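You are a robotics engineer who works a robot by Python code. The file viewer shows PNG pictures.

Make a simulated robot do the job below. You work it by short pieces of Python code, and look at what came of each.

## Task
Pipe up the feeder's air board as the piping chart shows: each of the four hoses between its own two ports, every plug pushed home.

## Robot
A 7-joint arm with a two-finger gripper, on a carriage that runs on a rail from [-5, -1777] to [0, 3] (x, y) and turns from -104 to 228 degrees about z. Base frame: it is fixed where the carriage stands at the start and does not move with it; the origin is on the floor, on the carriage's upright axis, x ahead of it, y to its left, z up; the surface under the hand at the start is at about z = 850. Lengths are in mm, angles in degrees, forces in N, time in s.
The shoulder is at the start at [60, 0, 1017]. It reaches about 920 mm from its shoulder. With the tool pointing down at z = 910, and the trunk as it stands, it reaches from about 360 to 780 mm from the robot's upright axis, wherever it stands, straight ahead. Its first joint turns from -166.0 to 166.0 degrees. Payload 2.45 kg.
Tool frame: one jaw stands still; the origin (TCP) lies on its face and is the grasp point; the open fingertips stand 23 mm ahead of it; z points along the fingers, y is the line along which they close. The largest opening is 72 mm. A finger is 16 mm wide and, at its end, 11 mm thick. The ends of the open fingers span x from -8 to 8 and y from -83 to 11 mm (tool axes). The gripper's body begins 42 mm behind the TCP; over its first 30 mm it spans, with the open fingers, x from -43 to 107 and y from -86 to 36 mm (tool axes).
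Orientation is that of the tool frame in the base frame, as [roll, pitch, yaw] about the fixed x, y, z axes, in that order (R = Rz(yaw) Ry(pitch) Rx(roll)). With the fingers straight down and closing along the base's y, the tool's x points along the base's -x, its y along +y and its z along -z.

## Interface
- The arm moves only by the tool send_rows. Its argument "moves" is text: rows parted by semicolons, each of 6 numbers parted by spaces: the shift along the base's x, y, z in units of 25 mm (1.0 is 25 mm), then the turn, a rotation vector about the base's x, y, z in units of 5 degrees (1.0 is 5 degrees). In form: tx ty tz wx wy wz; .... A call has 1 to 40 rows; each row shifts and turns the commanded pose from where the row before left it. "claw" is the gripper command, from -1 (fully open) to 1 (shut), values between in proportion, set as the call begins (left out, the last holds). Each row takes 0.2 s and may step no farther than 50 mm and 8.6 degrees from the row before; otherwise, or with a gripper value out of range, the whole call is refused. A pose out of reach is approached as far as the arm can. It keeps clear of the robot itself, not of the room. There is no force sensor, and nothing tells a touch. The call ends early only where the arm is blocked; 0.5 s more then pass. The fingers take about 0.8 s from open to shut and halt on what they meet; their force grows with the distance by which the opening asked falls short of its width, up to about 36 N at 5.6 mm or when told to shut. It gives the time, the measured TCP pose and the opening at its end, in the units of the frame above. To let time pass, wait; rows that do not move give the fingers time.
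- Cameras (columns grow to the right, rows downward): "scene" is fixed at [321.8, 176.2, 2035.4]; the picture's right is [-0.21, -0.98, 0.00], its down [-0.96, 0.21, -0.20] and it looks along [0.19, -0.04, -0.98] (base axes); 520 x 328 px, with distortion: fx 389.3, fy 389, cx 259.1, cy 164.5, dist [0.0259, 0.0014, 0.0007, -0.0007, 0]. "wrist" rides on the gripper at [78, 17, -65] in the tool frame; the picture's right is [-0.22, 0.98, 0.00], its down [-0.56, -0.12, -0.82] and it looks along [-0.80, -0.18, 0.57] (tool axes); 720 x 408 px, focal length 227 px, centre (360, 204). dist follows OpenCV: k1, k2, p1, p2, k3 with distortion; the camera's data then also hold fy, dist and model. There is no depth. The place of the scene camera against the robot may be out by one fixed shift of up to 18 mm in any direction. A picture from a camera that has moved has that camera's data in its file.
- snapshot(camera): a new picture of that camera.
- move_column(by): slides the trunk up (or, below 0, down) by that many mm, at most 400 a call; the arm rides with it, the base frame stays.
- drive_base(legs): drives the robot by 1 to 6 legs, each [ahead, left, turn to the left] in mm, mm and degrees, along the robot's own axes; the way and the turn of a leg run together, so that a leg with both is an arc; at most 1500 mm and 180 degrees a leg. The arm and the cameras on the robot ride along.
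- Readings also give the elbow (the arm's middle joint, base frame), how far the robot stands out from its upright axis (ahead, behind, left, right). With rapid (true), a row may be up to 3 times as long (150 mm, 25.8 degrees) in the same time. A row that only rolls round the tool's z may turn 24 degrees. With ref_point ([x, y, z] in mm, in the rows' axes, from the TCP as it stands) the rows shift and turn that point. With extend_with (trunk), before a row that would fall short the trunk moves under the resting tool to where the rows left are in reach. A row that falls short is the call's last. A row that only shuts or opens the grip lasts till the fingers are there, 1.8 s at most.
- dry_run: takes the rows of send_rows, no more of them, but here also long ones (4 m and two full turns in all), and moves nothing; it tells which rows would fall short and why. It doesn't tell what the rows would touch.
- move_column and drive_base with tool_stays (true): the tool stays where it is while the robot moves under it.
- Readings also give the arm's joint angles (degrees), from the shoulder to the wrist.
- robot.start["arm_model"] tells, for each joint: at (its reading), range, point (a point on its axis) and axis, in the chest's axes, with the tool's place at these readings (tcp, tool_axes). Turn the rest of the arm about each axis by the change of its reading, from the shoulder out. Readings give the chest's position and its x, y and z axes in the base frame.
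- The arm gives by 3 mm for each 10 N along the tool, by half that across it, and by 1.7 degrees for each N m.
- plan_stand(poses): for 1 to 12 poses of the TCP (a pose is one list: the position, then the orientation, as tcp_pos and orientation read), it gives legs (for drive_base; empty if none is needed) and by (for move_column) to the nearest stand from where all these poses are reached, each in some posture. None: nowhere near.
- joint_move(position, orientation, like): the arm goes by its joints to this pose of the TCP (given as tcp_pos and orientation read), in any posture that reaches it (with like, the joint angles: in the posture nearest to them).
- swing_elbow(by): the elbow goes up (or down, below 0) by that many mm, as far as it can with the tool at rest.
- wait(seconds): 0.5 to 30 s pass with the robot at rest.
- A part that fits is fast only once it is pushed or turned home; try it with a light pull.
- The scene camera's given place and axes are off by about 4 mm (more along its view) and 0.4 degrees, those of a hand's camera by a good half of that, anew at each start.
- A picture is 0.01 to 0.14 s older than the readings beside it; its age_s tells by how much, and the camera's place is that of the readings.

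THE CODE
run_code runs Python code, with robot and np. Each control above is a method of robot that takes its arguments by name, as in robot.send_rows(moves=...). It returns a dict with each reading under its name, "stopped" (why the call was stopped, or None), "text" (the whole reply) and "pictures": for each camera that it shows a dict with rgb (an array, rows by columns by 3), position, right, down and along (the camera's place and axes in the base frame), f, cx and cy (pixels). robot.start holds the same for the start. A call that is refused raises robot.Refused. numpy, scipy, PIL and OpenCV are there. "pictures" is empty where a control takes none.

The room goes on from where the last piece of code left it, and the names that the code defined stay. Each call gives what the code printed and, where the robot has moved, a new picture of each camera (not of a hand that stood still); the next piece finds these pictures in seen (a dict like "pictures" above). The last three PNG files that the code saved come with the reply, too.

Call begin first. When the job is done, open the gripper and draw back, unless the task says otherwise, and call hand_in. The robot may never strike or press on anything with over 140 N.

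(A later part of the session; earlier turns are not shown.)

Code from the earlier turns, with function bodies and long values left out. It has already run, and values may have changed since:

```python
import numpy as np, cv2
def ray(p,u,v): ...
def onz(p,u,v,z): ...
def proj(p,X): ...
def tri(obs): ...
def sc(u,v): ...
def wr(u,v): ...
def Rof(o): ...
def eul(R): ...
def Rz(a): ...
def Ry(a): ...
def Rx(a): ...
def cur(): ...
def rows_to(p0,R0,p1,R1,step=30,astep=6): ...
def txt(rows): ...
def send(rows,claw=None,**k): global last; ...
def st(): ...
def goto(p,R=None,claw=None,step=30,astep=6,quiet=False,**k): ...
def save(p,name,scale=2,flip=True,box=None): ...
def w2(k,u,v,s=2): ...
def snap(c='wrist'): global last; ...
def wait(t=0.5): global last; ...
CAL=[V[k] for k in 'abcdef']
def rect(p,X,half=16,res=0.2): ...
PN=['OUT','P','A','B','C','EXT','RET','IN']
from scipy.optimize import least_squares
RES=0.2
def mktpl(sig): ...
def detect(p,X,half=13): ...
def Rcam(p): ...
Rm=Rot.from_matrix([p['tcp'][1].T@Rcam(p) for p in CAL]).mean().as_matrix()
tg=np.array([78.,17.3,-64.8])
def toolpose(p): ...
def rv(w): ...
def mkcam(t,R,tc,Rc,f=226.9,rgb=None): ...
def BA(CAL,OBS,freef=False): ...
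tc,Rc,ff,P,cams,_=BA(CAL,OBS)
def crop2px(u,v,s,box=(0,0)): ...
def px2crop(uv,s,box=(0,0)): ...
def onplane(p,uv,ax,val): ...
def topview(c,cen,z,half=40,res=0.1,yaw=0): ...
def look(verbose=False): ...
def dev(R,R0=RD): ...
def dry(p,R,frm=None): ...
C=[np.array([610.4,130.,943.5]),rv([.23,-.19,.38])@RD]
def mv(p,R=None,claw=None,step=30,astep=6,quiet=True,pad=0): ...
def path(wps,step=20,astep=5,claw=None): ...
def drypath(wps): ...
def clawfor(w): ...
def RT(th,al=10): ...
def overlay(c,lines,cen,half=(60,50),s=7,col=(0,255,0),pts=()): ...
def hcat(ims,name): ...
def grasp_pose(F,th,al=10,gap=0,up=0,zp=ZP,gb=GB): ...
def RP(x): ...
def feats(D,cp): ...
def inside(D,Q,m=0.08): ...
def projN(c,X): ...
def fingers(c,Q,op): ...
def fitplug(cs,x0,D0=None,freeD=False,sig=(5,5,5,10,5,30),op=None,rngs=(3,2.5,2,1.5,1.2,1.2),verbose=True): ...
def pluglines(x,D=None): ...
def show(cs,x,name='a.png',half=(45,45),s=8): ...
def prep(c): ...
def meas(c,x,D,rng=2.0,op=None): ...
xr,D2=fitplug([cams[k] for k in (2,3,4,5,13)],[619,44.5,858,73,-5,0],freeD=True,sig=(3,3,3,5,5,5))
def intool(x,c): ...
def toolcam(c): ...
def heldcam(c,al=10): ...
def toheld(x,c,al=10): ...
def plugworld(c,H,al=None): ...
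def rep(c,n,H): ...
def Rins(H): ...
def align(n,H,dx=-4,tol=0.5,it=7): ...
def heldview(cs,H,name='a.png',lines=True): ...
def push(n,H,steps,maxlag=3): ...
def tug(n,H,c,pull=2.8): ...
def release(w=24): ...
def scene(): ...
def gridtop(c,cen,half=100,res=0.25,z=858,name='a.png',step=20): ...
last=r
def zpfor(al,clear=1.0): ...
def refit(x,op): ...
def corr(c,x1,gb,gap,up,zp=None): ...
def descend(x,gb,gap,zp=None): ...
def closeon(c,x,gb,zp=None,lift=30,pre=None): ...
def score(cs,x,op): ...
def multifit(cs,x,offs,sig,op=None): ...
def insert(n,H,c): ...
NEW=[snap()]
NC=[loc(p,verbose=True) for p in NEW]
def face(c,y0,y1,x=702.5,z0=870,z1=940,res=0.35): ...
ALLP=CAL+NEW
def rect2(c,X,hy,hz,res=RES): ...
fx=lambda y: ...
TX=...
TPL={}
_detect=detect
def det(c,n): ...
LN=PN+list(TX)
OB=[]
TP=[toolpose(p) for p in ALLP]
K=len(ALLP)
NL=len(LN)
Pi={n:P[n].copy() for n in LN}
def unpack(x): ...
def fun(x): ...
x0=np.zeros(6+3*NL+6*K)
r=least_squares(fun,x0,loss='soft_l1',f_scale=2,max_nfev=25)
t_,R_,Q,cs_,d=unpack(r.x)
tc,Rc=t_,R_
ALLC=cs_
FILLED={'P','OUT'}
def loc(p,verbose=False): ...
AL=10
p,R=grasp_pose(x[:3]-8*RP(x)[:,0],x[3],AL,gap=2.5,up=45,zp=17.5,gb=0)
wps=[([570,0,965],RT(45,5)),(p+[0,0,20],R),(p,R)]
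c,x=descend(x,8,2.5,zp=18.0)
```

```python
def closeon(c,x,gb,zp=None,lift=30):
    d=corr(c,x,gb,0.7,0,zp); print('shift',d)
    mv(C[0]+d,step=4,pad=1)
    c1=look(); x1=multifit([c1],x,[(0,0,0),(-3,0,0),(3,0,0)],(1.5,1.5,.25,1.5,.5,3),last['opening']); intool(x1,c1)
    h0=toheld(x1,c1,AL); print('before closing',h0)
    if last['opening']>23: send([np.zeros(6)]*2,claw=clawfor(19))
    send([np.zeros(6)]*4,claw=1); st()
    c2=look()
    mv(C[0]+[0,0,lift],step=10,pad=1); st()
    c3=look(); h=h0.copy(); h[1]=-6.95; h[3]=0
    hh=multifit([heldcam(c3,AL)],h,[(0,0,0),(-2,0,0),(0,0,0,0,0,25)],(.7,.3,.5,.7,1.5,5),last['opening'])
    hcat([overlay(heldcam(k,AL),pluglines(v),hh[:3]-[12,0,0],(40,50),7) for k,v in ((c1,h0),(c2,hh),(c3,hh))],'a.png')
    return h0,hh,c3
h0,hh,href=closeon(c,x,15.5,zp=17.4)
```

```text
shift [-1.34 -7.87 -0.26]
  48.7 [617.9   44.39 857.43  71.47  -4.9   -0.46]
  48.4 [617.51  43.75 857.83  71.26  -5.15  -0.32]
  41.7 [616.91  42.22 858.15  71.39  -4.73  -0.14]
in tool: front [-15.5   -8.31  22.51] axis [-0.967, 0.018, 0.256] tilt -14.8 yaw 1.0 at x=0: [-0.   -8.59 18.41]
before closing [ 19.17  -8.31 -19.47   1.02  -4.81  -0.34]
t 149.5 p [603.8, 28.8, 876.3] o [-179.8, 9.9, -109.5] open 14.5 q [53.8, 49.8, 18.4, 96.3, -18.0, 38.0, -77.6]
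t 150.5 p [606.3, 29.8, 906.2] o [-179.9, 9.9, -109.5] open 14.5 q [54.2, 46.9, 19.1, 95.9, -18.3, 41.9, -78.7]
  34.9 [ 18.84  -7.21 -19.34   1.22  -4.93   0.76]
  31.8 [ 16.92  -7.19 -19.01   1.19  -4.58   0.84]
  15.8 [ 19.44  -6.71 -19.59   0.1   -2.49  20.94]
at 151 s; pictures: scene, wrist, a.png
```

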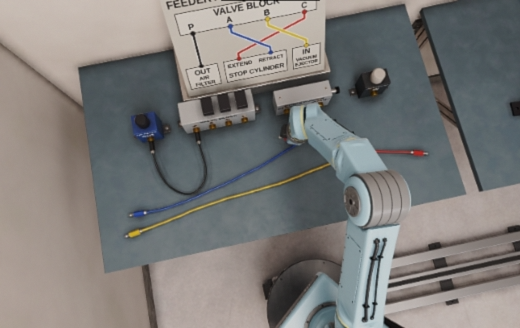

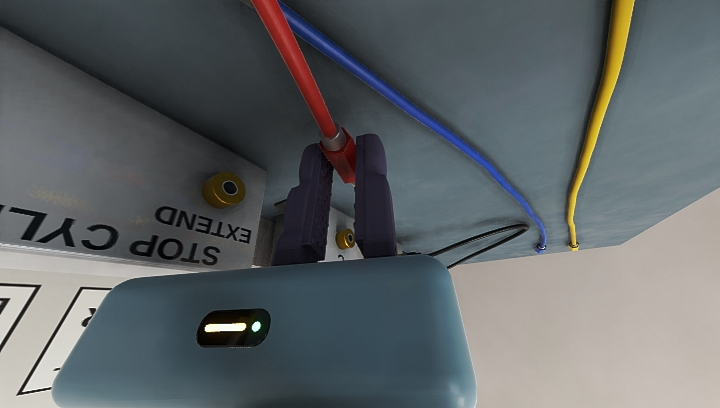

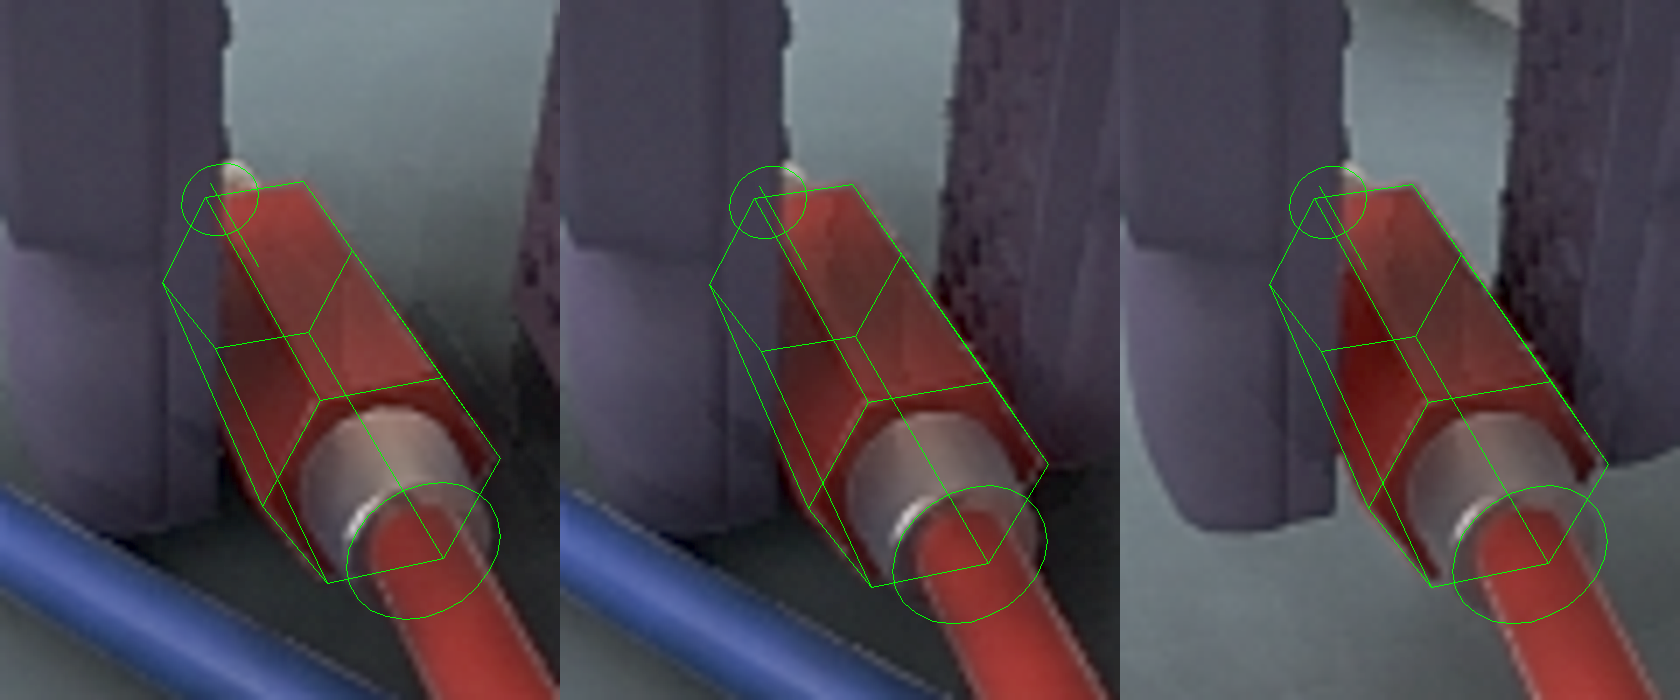

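```python
H=np.array([18.7,-7.2,-19.25,0.5,-5.0,0.5])
wps=[([605,110,912],RT(60,AL)),([600,170,912],RT(20,AL+3)),([615,160,908],RT(0,AL+5))]
if drypath(wps): path(wps,15,5)
c=look(True); hh,_=fitplug([heldcam(c,AL)],H,sig=(.5,.5,.5,1,2,8),op=last['opening'])
c=align('C',H)
heldview([href,c],H); st()
```

```text
dry: every row is in reach
t 155.0 p [614.1, 159.7, 908.0] o [-179.9, 15.1, -179.7] open 14.5 q [16.4, 44.8, -11.9, 99.2, 6.1, 25.9, -3.9]
loc ['A', 'B', 'EXT', 'RET', 'tP', 'tA', 'tB', 'tVAL', 'tEXT', 'tEND', 'tRAC', 'tRET'] corr [-0.09  0.04  1.18] cost 4.8
fit [ 18.72  -7.09 -19.33   1.11  -4.64   1.55] sd [0.39 0.16 0.26 0.27 0.37 0.72] n [52] rms 0.67 
  tip-port [-12.5    0.94   1.45] gap of hex 28.7 yaw -0.1 pitch 0.1 lag [-0.54  0.92  1.38] 14
  tip-port [-4.17 -0.6   0.06] gap of hex 20.4 yaw -0.2 pitch 0.1 lag [-0.2   0.06  1.01] 13
  tip-port [-3.98  0.36  0.11] gap of hex 20.2 yaw -0.1 pitch 0.1 lag [-0.01  0.59  1.11] 13
t 158.6 p [650.7, 158.1, 904.3] o [-179.9, 15.1, 179.4] open 14.5 q [17.4, 48.7, -12.5, 91.0, 4.7, 31.1, -4.6]
at 159 s; pictures: scene, wrist, a.png
```

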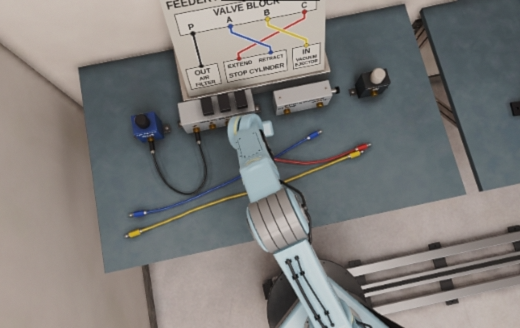

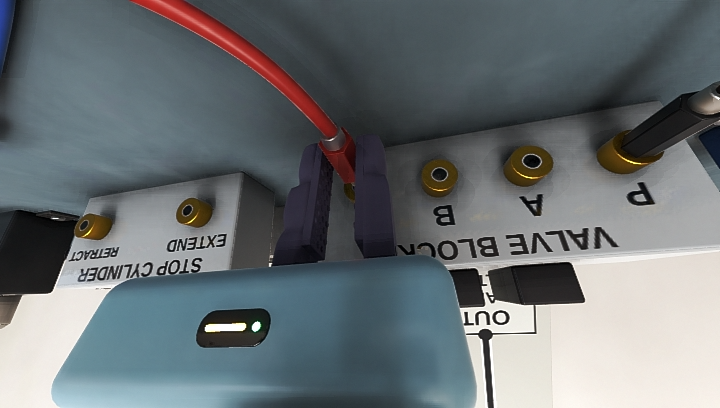

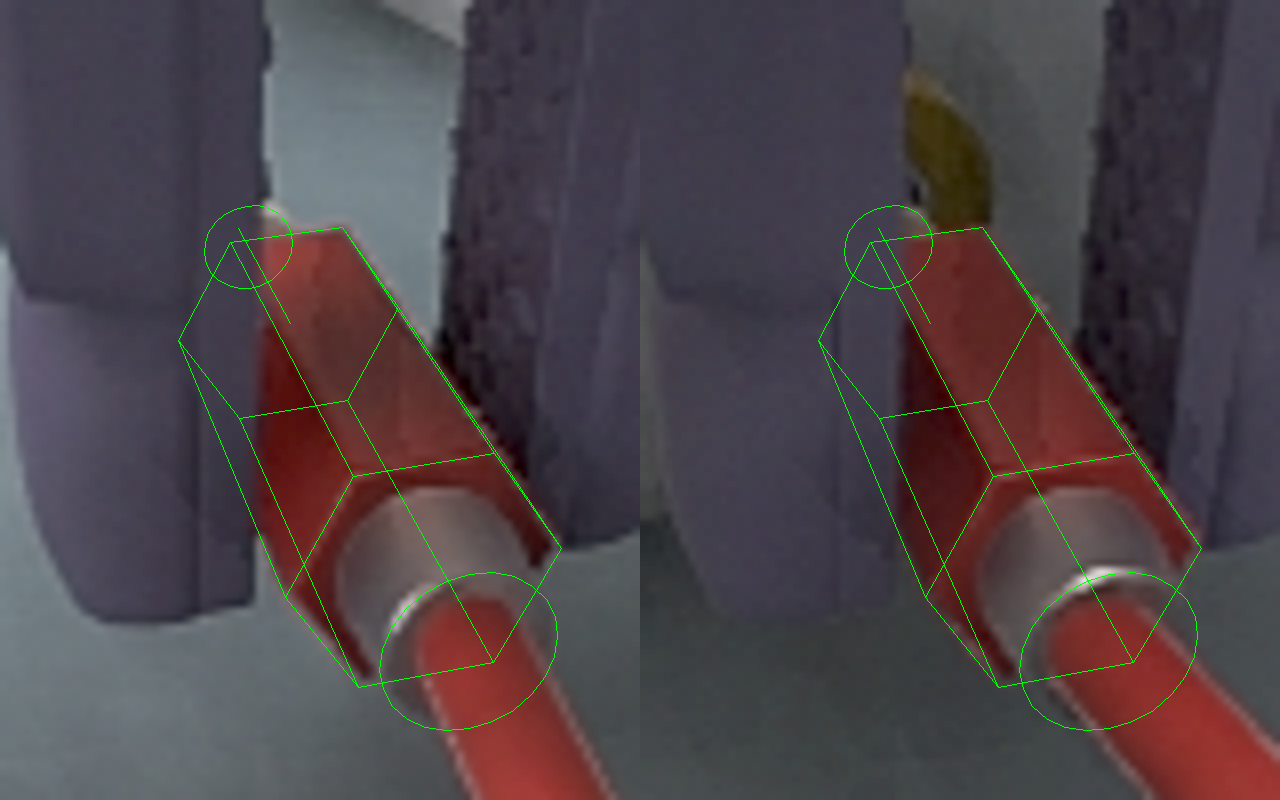

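```python
def finish(n,H,c):
    ok,cs=insert(n,H,c); st(); heldview([c,cs[len(cs)//2],cs[-1]],H)
    if not ok: return False,cs
    ok,cp=tug(n,H,cs[-1]); print('holds',ok)
    if ok: FILLED.add(n); release(); st()
    return ok,cs
ok,cs=finish('C',H,c)
```

```text
tip-port [-1.38 -1.27  0.22] gap of hex 17.6 yaw -0.2 pitch 0.1 lag [-0.42 -1.03  1.19] 14
  tip-port [1.73 0.16 0.04] gap of hex 14.5 yaw -0.1 pitch 0.1 lag [-0.31  0.38  1.03] 14
  tip-port [ 4.49 -0.11 -0.3 ] gap of hex 11.7 yaw -0.1 pitch 0.0 lag [-0.53  0.07  0.74] 14
  tip-port [ 6.25 -0.09 -0.33] gap of hex 9.9 yaw -0.2 pitch -0.1 lag [-1.7   0.19  0.81] 14
  tip-port [ 9.54 -0.11 -0.36] gap of hex 6.7 yaw -0.2 pitch -0.1 lag [-1.42  0.15  0.77] 14
  tip-port [10.83 -0.09 -0.34] gap of hex 5.4 yaw -0.2 pitch -0.2 lag [-2.12  0.22  0.8 ] 14
  tip-port [11.61 -0.1  -0.34] gap of hex 4.6 yaw -0.3 pitch -0.5 lag [-3.22  0.23  1.02] 14
  tip-port [12.33 -0.11 -0.36] gap of hex 3.9 yaw -0.3 pitch -0.6 lag [-4.46  0.23  1.09] 14
  tip-port [14.65 -0.1  -0.4 ] gap of hex 1.5 yaw -0.4 pitch -0.5 lag [-4.18  0.3   0.96] 14
  tip-port [16.91 -0.1  -0.44] gap of hex -0.7 yaw -0.4 pitch -0.6 lag [-3.87  0.29  1.01] 13
  tip-port [16.94 -0.1  -0.45] gap of hex -0.7 yaw -0.5 pitch -0.7 lag [-5.81  0.35  1.03] 13
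home
t 165.5 p [672.0, 158.4, 903.8] o [-179.7, 14.2, 179.1] open 14.5 q [18.1, 51.5, -12.8, 84.7, 3.3, 36.2, -5.5]
  tip-port [17.   -0.08 -0.39] gap of hex -0.8 yaw -0.1 pitch -0.1 lag [-0.18  0.15  0.69] 14
pull:
  tip-port [16.98 -0.06 -0.34] gap of hex -0.8 yaw 0.1 pitch 0.2 lag [ 2.48 -0.02  0.56] 14
  tip-port [16.98 -0.09 -0.38] gap of hex -0.8 yaw -0.2 pitch -0.2 lag [-0.97  0.18  0.78] 14
holds True
t 170.9 p [633.9, 161.2, 952.2] o [-179.9, 14.9, 179.4] open 24.2 q [15.5, 42.7, -14.1, 93.7, 2.6, 35.2, -4.5]
at 171 s; pictures: scene, wrist, a.png
```

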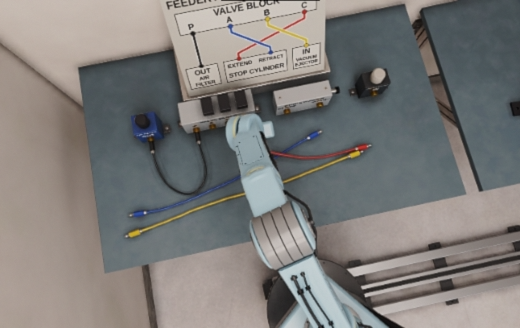

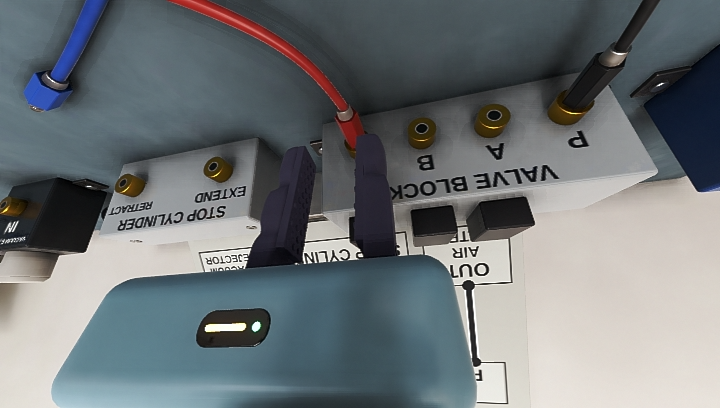

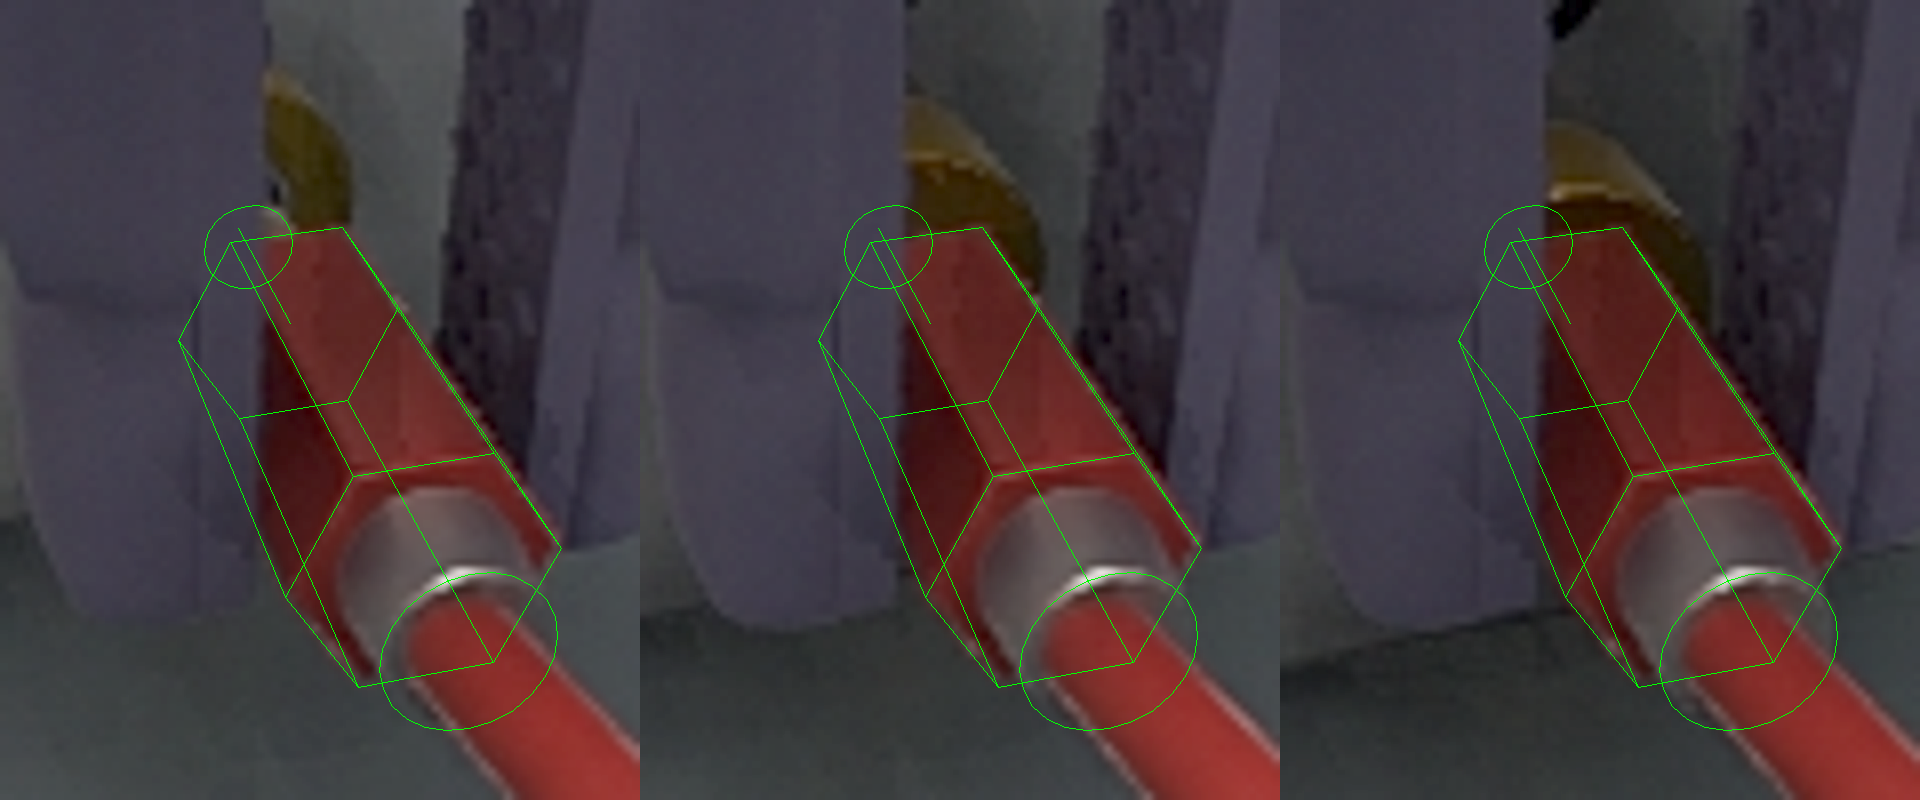

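```python
path([([560,20,975],RT(-10,3)),([545,-130,965],RT(0,0))],25,7,claw=-1); cA=look(True)
mv([560,-200,955],RT(-75,5),step=20,pad=1); cB=look(True)
hcat([gridtop(cA,(560,-140),120,0.3,name=None),gridtop(cB,(540,-190),60,0.15,name=None,step=10)],'a.png')
```

```text
t 174.2 p [542.4, -129.0, 964.6] o [179.8, 0.3, -180.0] open 71.7 q [49.0, 37.2, -10.7, 100.6, -3.3, 49.9, -40.1]
loc ['EXT', 'RET', 'IN', 'tC', 'tEXT', 'tEND', 'tSTO', 'tRAC', 'tRET', 'tCYL', 'tIN'] corr [ 0.48 -0.76  0.05] cost 5.8
loc ['IN', 'tIN'] corr [-0.92 -0.52 -0.21] cost 2.7
at 177 s; pictures: scene, wrist, a.png
```

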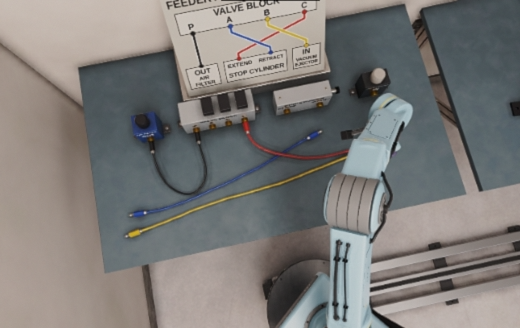

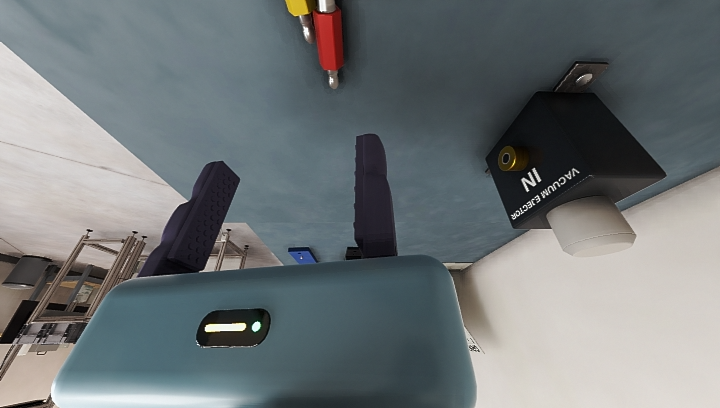

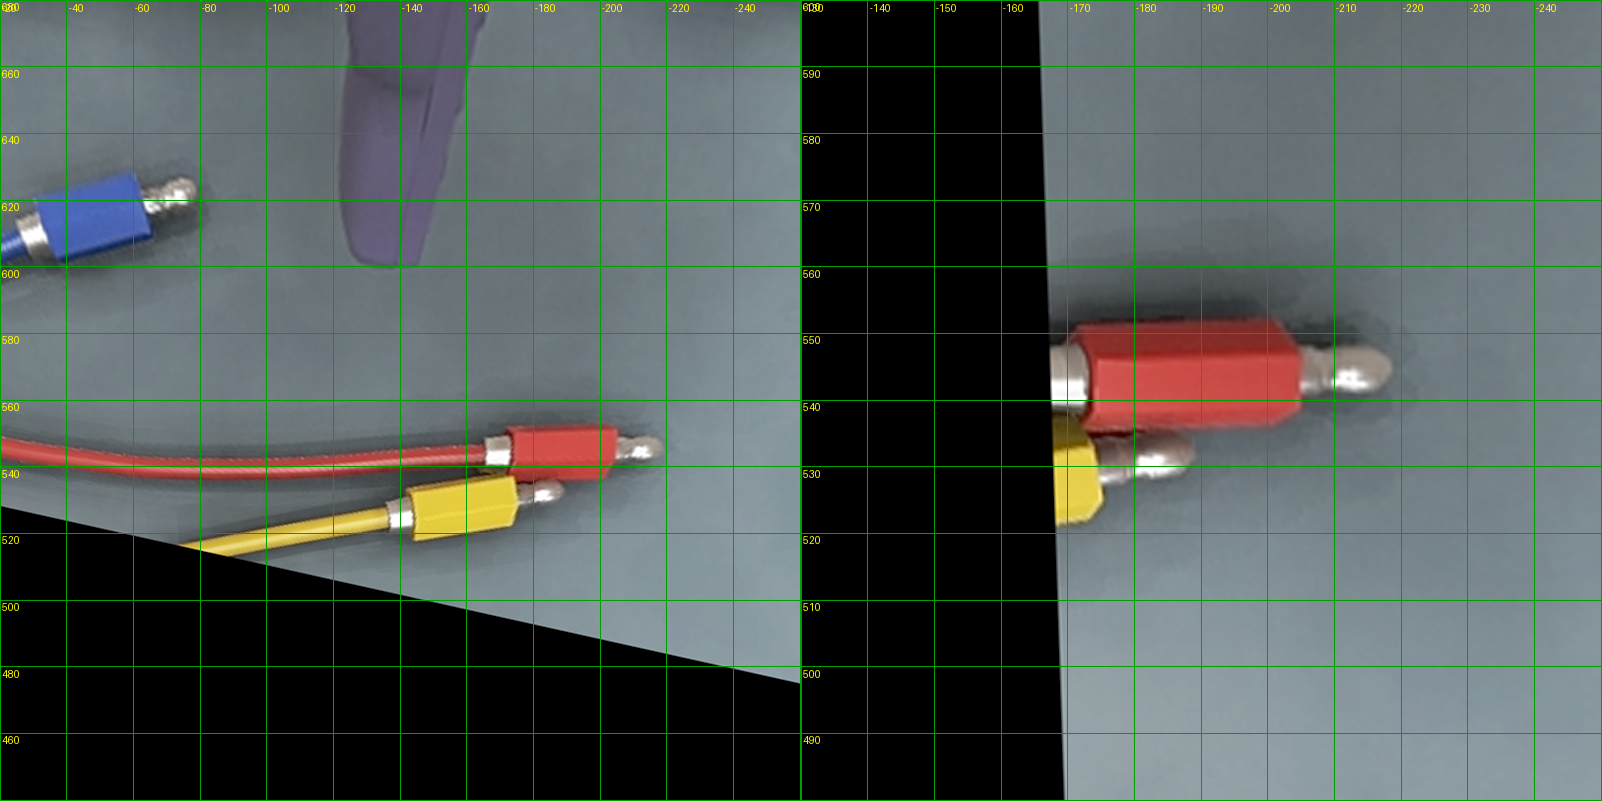

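```python
AL=10
x,_=fitplug([cA,cB],[544.5,-203,858,-89,0,0],sig=(3,3,2,5,3,5))
p,R=grasp_pose(x[:3],x[3],AL,gap=4,up=40,gb=1)
mv(p,R,step=15,pad=1,claw=clawfor(25))
c,x=refit(x,25)
c,x=descend(x,1,4.5); st()
```

```text
fit [ 544.35 -200.89  858.65  -88.01    0.31    5.21] sd [0.06 0.09 0.15 0.16 0.3  0.74] n [79, 70] rms 0.67 
fit [ 544.58 -201.3   858.73  -87.89    0.27    6.96] sd [0.08 0.18 0.21 0.15 0.26 0.6 ] n [86] rms 0.58 
in tool: front [  7.72 -10.78  58.29] axis [-0.985, 0.003, 0.173] tilt -10.0 yaw 0.2 at x=0: [  0.   -10.76  59.65]
fit [ 544.36 -200.96  858.76  -87.82    0.23    4.04] sd [0.08 0.22 0.19 0.15 0.24 0.55] n [85] rms 0.56 
in tool: front [  1.91 -12.23  33.96] axis [-0.985, 0.003, 0.173] tilt -10.0 yaw 0.2 at x=0: [  0.   -12.23  34.3 ]
move [  0.38   0.11 -14.27]
fit [ 544.14 -200.63  858.87  -87.78    0.19    6.6 ] sd [0.1  0.25 0.18 0.17 0.24 0.9 ] n [76] rms 0.64 
in tool: front [ -0.49 -11.54  19.32] axis [-0.985, 0.004, 0.174] tilt -10.0 yaw 0.2 at x=0: [  0.   -11.54  19.23]
left [ 0.99  0.35 -0.93]
t 180.2 p [555.9, -196.5, 877.0] o [179.8, 10.2, 92.0] open 24.6 q [36.4, 54.0, -35.7, 96.8, 23.1, 41.2, 29.1]
at 180 s; pictures: scene, wrist, a.png
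```

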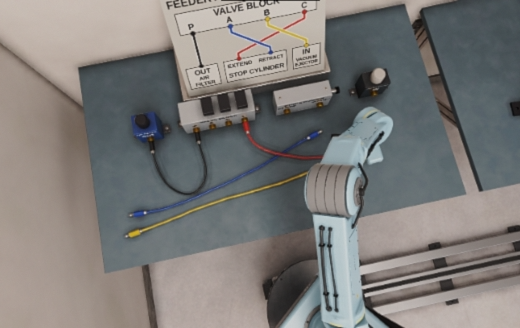

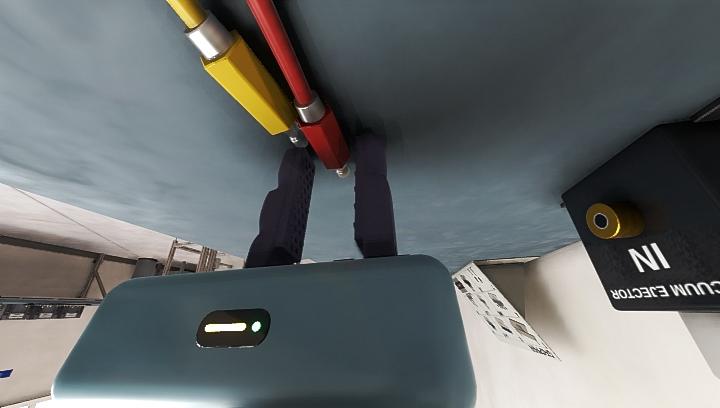

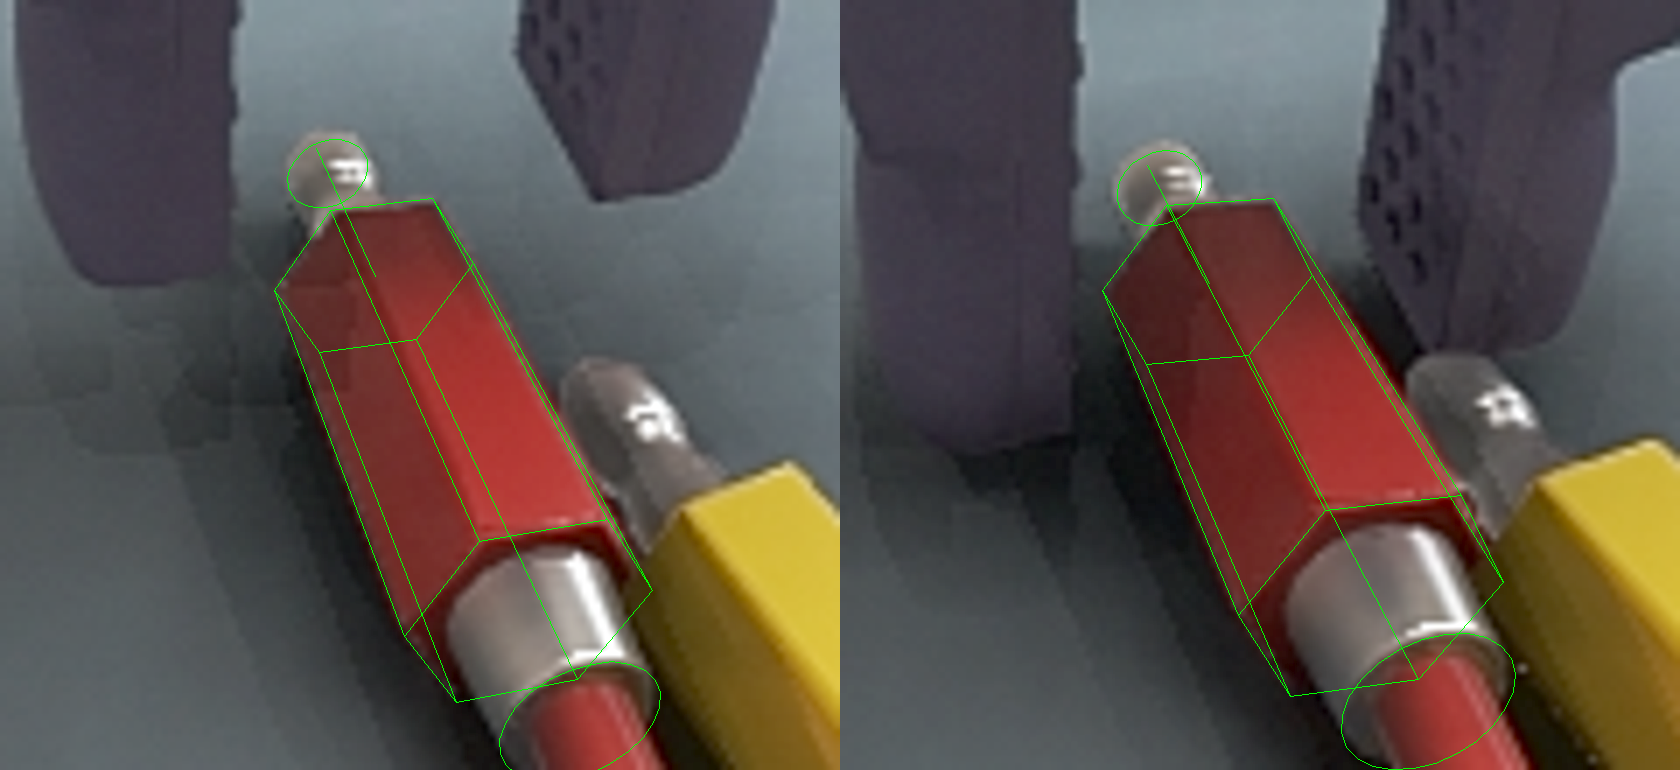

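```python
send([np.zeros(6)]*2,claw=clawfor(19)); send([np.zeros(6)]*3,claw=clawfor(12.5)); st()
mv(C[0]+[0,0,2],pad=0); mv(C[0]+[33,0,0],step=8); mv(C[0]+[0,0,-2],pad=1)
send([np.zeros(6)]*3,claw=clawfor(25)); mv(C[0]+C[1]@np.array([0,3.5,0]),pad=1)
c=look(True); x0=x.copy(); x0[0]+=36.5
x=multifit([c],x0,[(0,0,0),(-3,0,0),(3,0,0),(0,2,0),(0,-2,0)],(2,2,.25,3,.5,5),25); intool(x,c)
show([c],x,half=(70,60),s=7)
```

```text
t 182.7 p [555.9, -196.6, 877.0] o [179.8, 10.2, 92.0] open 12.2 q [36.4, 54.0, -35.7, 96.8, 23.1, 41.2, 29.1]
loc ['IN', 'tIN'] corr [-0.78 -0.64  0.98] cost 5.0
  9.6 [ 576.61 -201.35  858.69  -92.42    0.18    2.66]
  6.1 [ 581.36 -199.29  858.85  -87.53    0.23    3.19]
  5.9 [ 581.44 -198.55  858.86  -90.18    0.2    10.82]
  5.5 [ 581.24 -202.69  859.12  -93.11    0.17   13.55]
in tool: front [ -0.37 -16.35  18.85] axis [-0.982, -0.077, 0.172] tilt -9.9 yaw -4.4 at x=0: [  0.   -16.32  18.79]
at 187 s; pictures: scene, wrist, a.png
```

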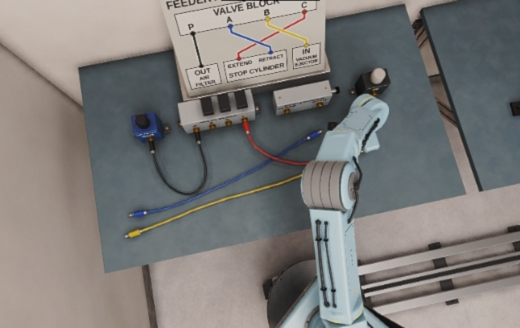

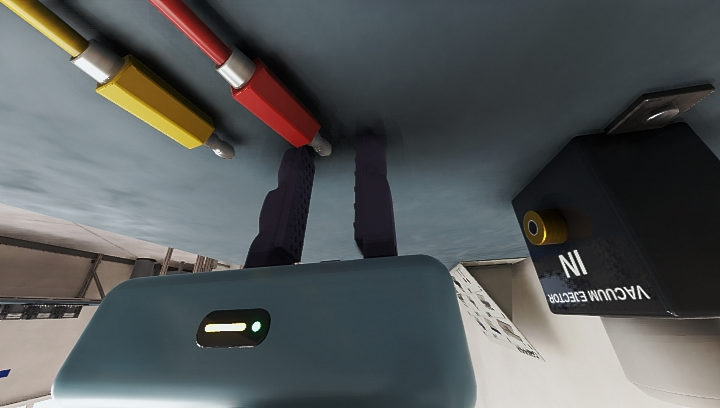

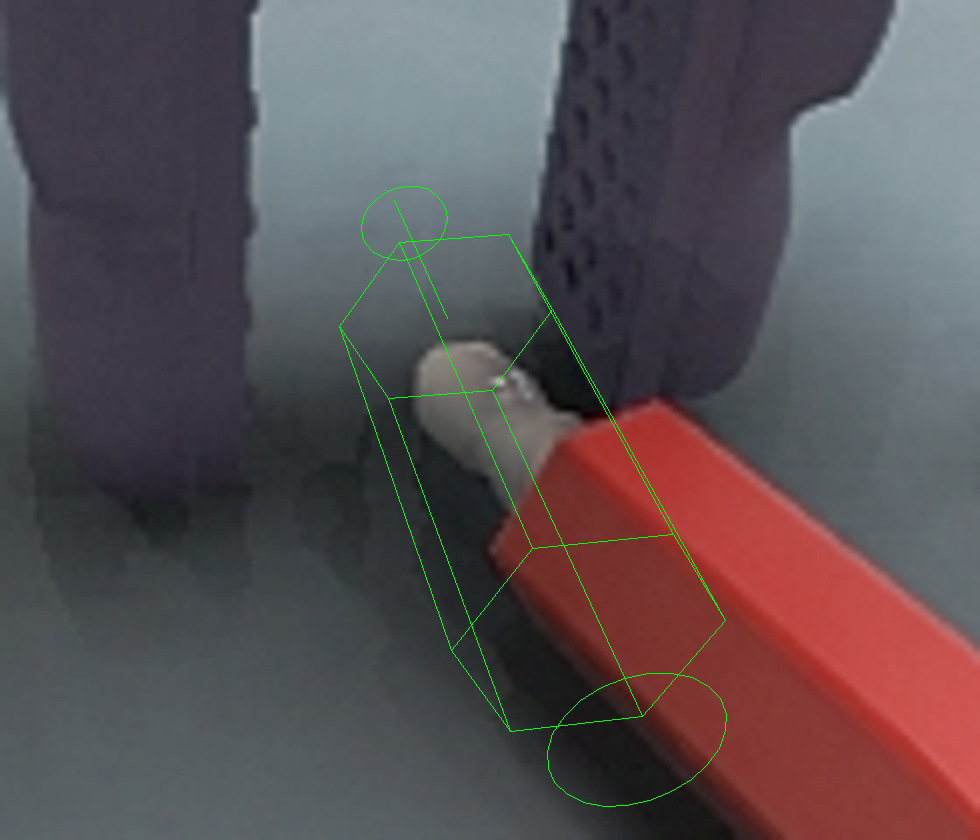

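```python
mv(C[0]+[0,0,25],step=12); mv(C[0]+[-10,25,25],RT(-75,AL),step=12,pad=1); cB=look(True)
gridtop(cB,(555,-175),60,0.15,step=10)
```

```text
loc ['IN', 'tIN'] corr [ 0.02 -0.33  0.49] cost 1.2
at 189 s; pictures: scene, wrist, a.png
```

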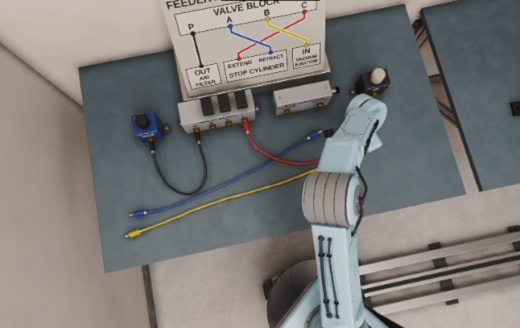

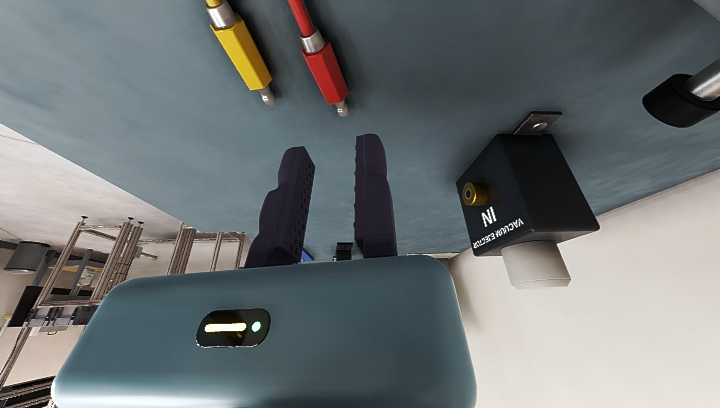

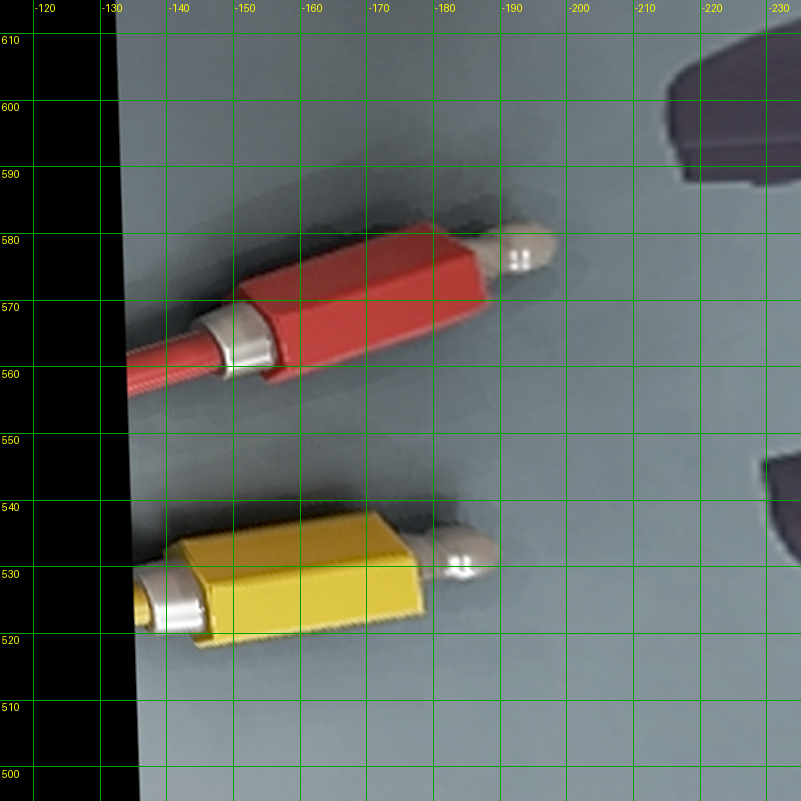

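```python
x=multifit([cB],[574,-181.5,858.7,-72,0,0],[(0,0,0),(-2,0,0),(2,0,0)],(3,3,.25,4,.5,5),25)
p,R=grasp_pose(x[:3],x[3],AL,gap=4,up=35); mv(p,R,step=15,pad=1)
c,x=refit(x,25)
c,x=descend(x,17,4.5); st()
```

```text
68.3 [ 574.18 -180.46  858.78  -71.89    0.06    4.97]
  68.3 [ 574.18 -180.45  858.79  -71.89    0.05    4.98]
  36.7 [ 575.81 -184.72  858.82  -71.12   -0.22    4.71]
fit [ 574.06 -180.07  858.84  -71.85    0.2     5.37] sd [0.07 0.25 0.22 0.17 0.25 0.66] n [85] rms 0.55 
in tool: front [-11.12 -12.36  57.77] axis [-0.985, 0.005, 0.174] tilt -10.0 yaw 0.3 at x=0: [  0.   -12.42  55.8 ]
fit [ 574.04 -180.31  858.73  -71.54    0.3     6.51] sd [0.09 0.29 0.21 0.2  0.25 0.73] n [75] rms 0.59 
in tool: front [-14.65 -12.8   37.17] axis [-0.985, 0.007, 0.173] tilt -9.9 yaw 0.4 at x=0: [  0.   -12.9   34.61]
move [ -0.21  -0.86 -14.52]
fit [ 574.11 -180.12  858.72  -71.64    0.22    4.19] sd [0.12 0.33 0.2  0.23 0.26 1.07] n [66] rms 0.62 
in tool: front [-15.35 -12.66  21.69] axis [-0.985, 0.001, 0.172] tilt -9.9 yaw 0.1 at x=0: [  0.   -12.68  19.  ]
left [-0.56  1.14 -0.68]
t 191.9 p [580.2, -157.9, 876.2] o [179.9, 10.1, 108.3] open 25.2 q [35.3, 52.8, -30.8, 96.0, 20.0, 38.2, 20.9]
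at 192 s; pictures: scene, wrist, a.png
```

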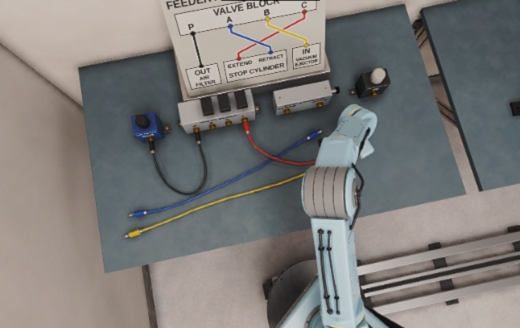

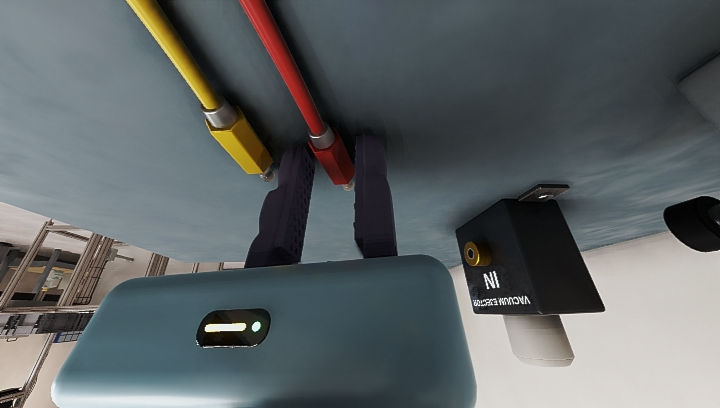

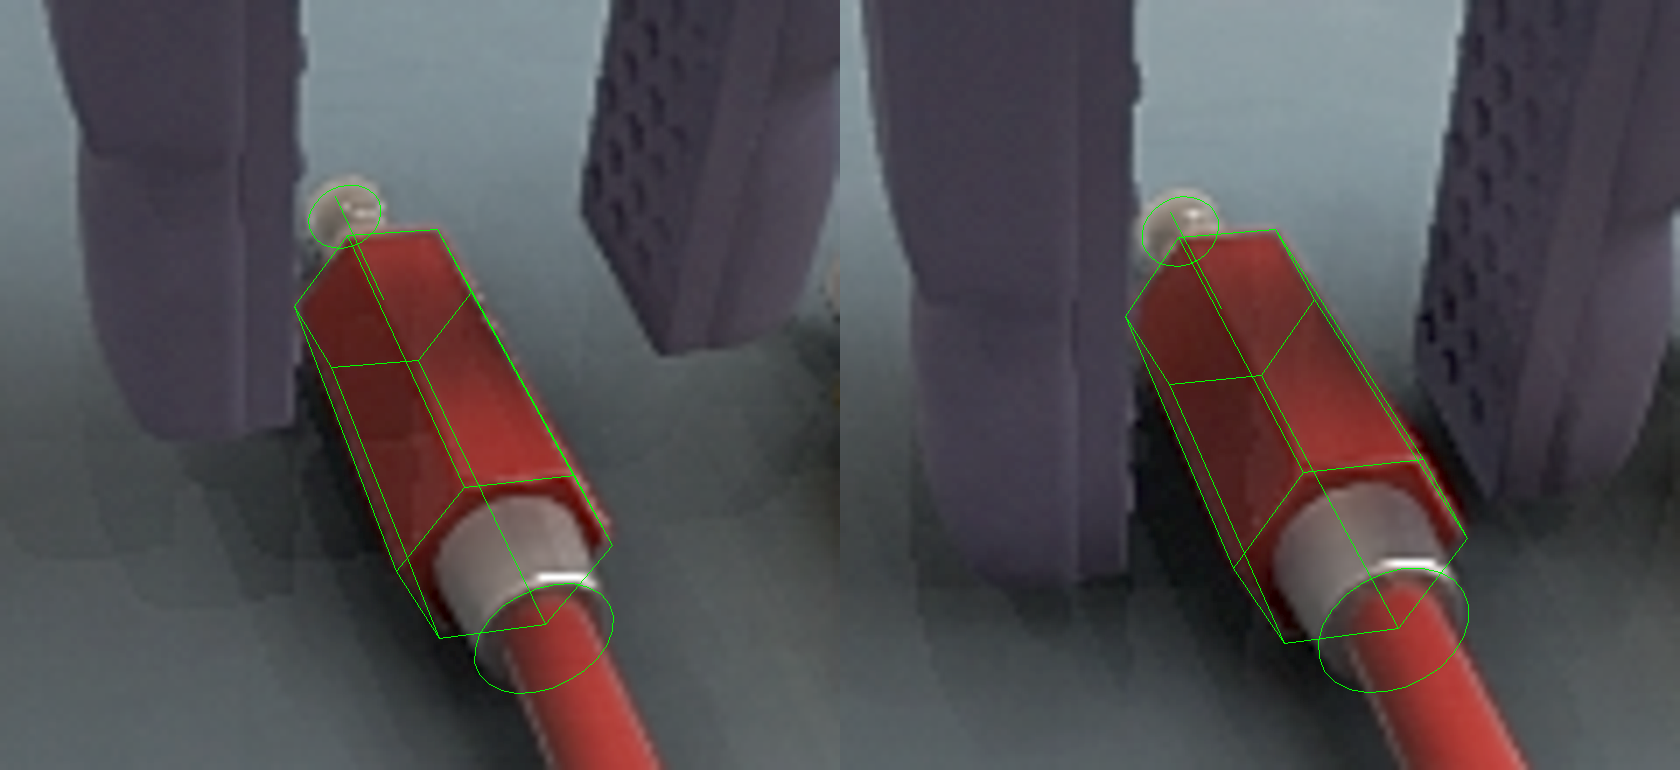

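```python
h0,hh,href=closeon(c,x,17)
```

```text
shift [-4.16 -0.05 -0.68]
  45.4 [ 574.29 -180.1   858.7   -71.41   -0.12    4.05]
  41.9 [ 573.95 -178.89  858.85  -70.99    0.49    3.99]
  37.8 [ 574.43 -180.17  858.64  -71.49   -0.04    6.31]
in tool: front [-15.65  -8.46  21.45] axis [-0.984, 0.006, 0.179] tilt -10.3 yaw 0.3 at x=0: [ 0.   -8.55 18.61]
before closing [ 19.13  -8.46 -18.41   0.32  -0.3    3.98]
t 194.7 p [575.9, -159.5, 876.2] o [179.9, 10.1, 108.3] open 14.3 q [35.5, 52.4, -30.7, 96.9, 20.3, 37.5, 20.7]
t 195.9 p [576.9, -158.6, 908.2] o [179.9, 10.1, 108.3] open 14.3 q [34.2, 49.5, -32.6, 96.7, 17.5, 41.3, 20.7]
  29.8 [ 19.48  -6.8  -18.57   0.15  -0.03   7.04]
  27.4 [ 19.49  -6.73 -18.57   0.19  -0.02   8.08]
  23.9 [ 17.36  -6.87 -18.79   0.15  -0.95   7.03]
at 196 s; pictures: scene, wrist, a.png
```

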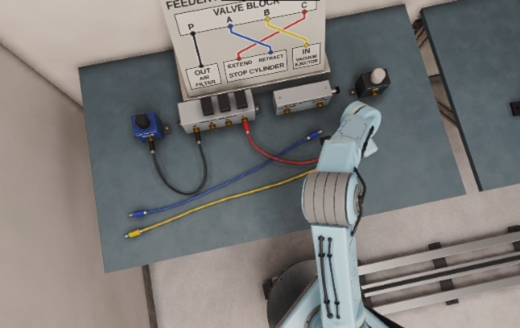

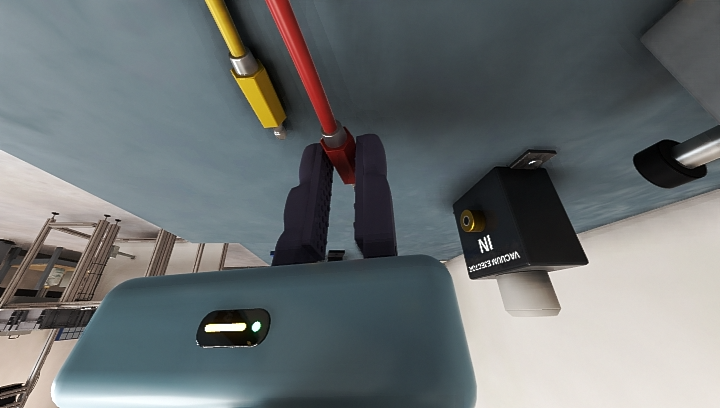

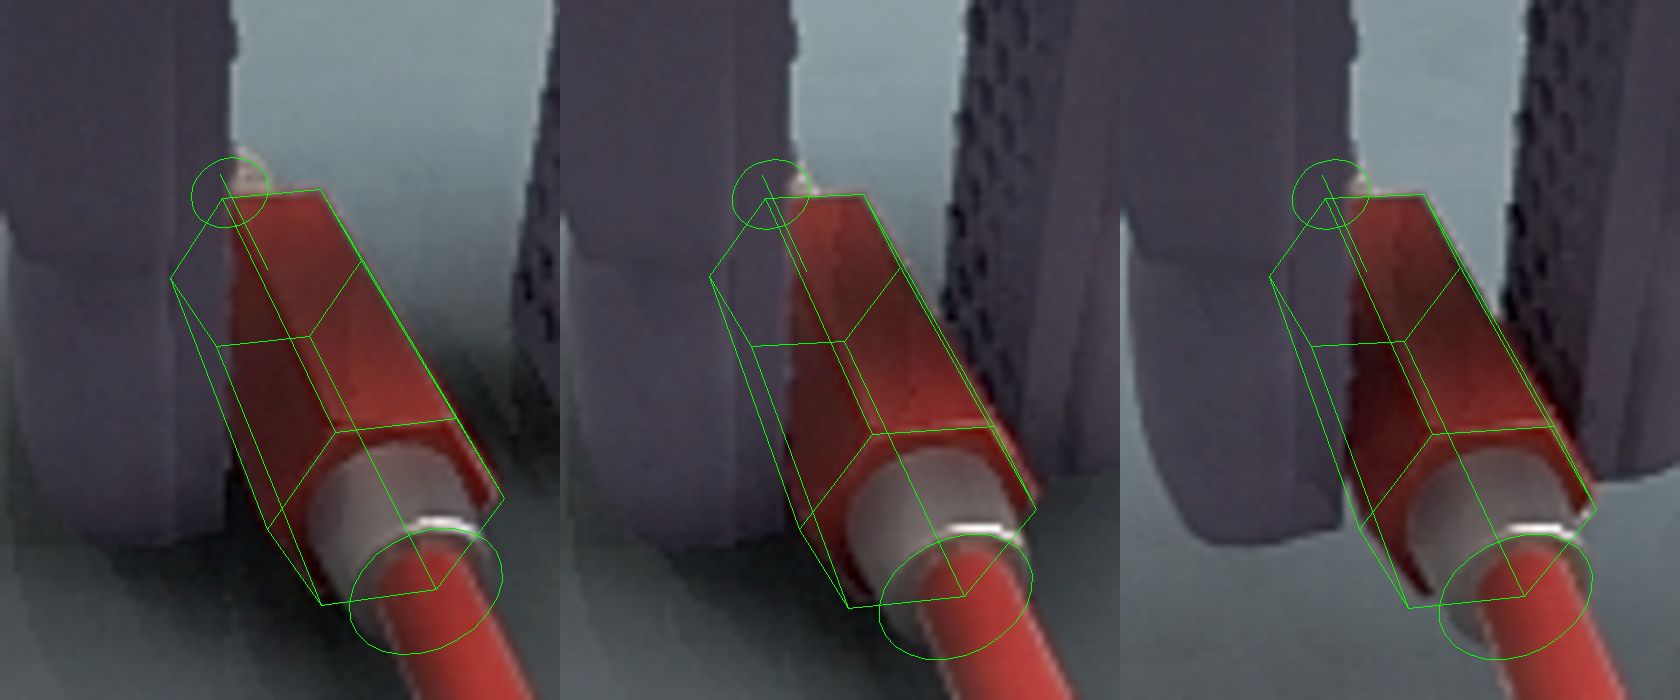

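```python
H=np.array([19.3,-6.95,-18.4,0.1,0,5.])
wps=[([590,-110,925],RT(-35,AL)),([605,-40,925],RT(-5,AL)),([620,25,912],RT(0,AL))]
if drypath(wps): path(wps,15,5)
c=look(True); hh,_=fitplug([heldcam(c,AL)],H,sig=(.5,.5,.5,1,2,8),op=last['opening'])
c=align('EXT',H)
heldview([href,c],H); st()
```

```text
dry: every row is in reach
t 200.2 p [619.1, 22.8, 912.6] o [179.8, 10.2, -179.9] open 14.3 q [34.4, 44.1, -7.4, 97.9, 3.2, 33.1, -19.8]
loc ['B', 'RET', 'IN', 'tB', 'tC', 'tOCK', 'tRAC', 'tIN'] corr [-0.16 -0.15  0.8 ] cost 3.9
fit [ 19.27  -6.94 -18.46   0.62  -0.11   4.42] sd [0.38 0.16 0.26 0.26 0.4  0.69] n [49] rms 0.58 
  tip-port [-12.59  -1.61   1.57] gap of hex 28.8 yaw -0.3 pitch 0.1 lag [-0.62 -1.62  1.53] 7
  tip-port [-4.6   0.65 -0.4 ] gap of hex 20.8 yaw -0.3 pitch 0.1 lag [-0.62 -0.49  0.67] 5
  tip-port [-4.56  0.58  0.45] gap of hex 20.8 yaw -0.3 pitch 0.1 lag [-0.58 -0.1   1.24] 6
  tip-port [-4.6  0.6  0.4] gap of hex 20.8 yaw -0.3 pitch 0.1 lag [-0.62  0.32  1.5 ] 5
  tip-port [-4.8  -0.44  0.28] gap of hex 21.0 yaw -0.3 pitch 0.2 lag [-0.83 -0.3   1.63] 6
t 204.0 p [650.9, 24.2, 904.7] o [179.8, 10.1, 179.6] open 14.3 q [34.1, 48.1, -7.9, 90.4, 2.1, 37.3, -19.6]
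at 204 s; pictures: scene, wrist, a.png
```

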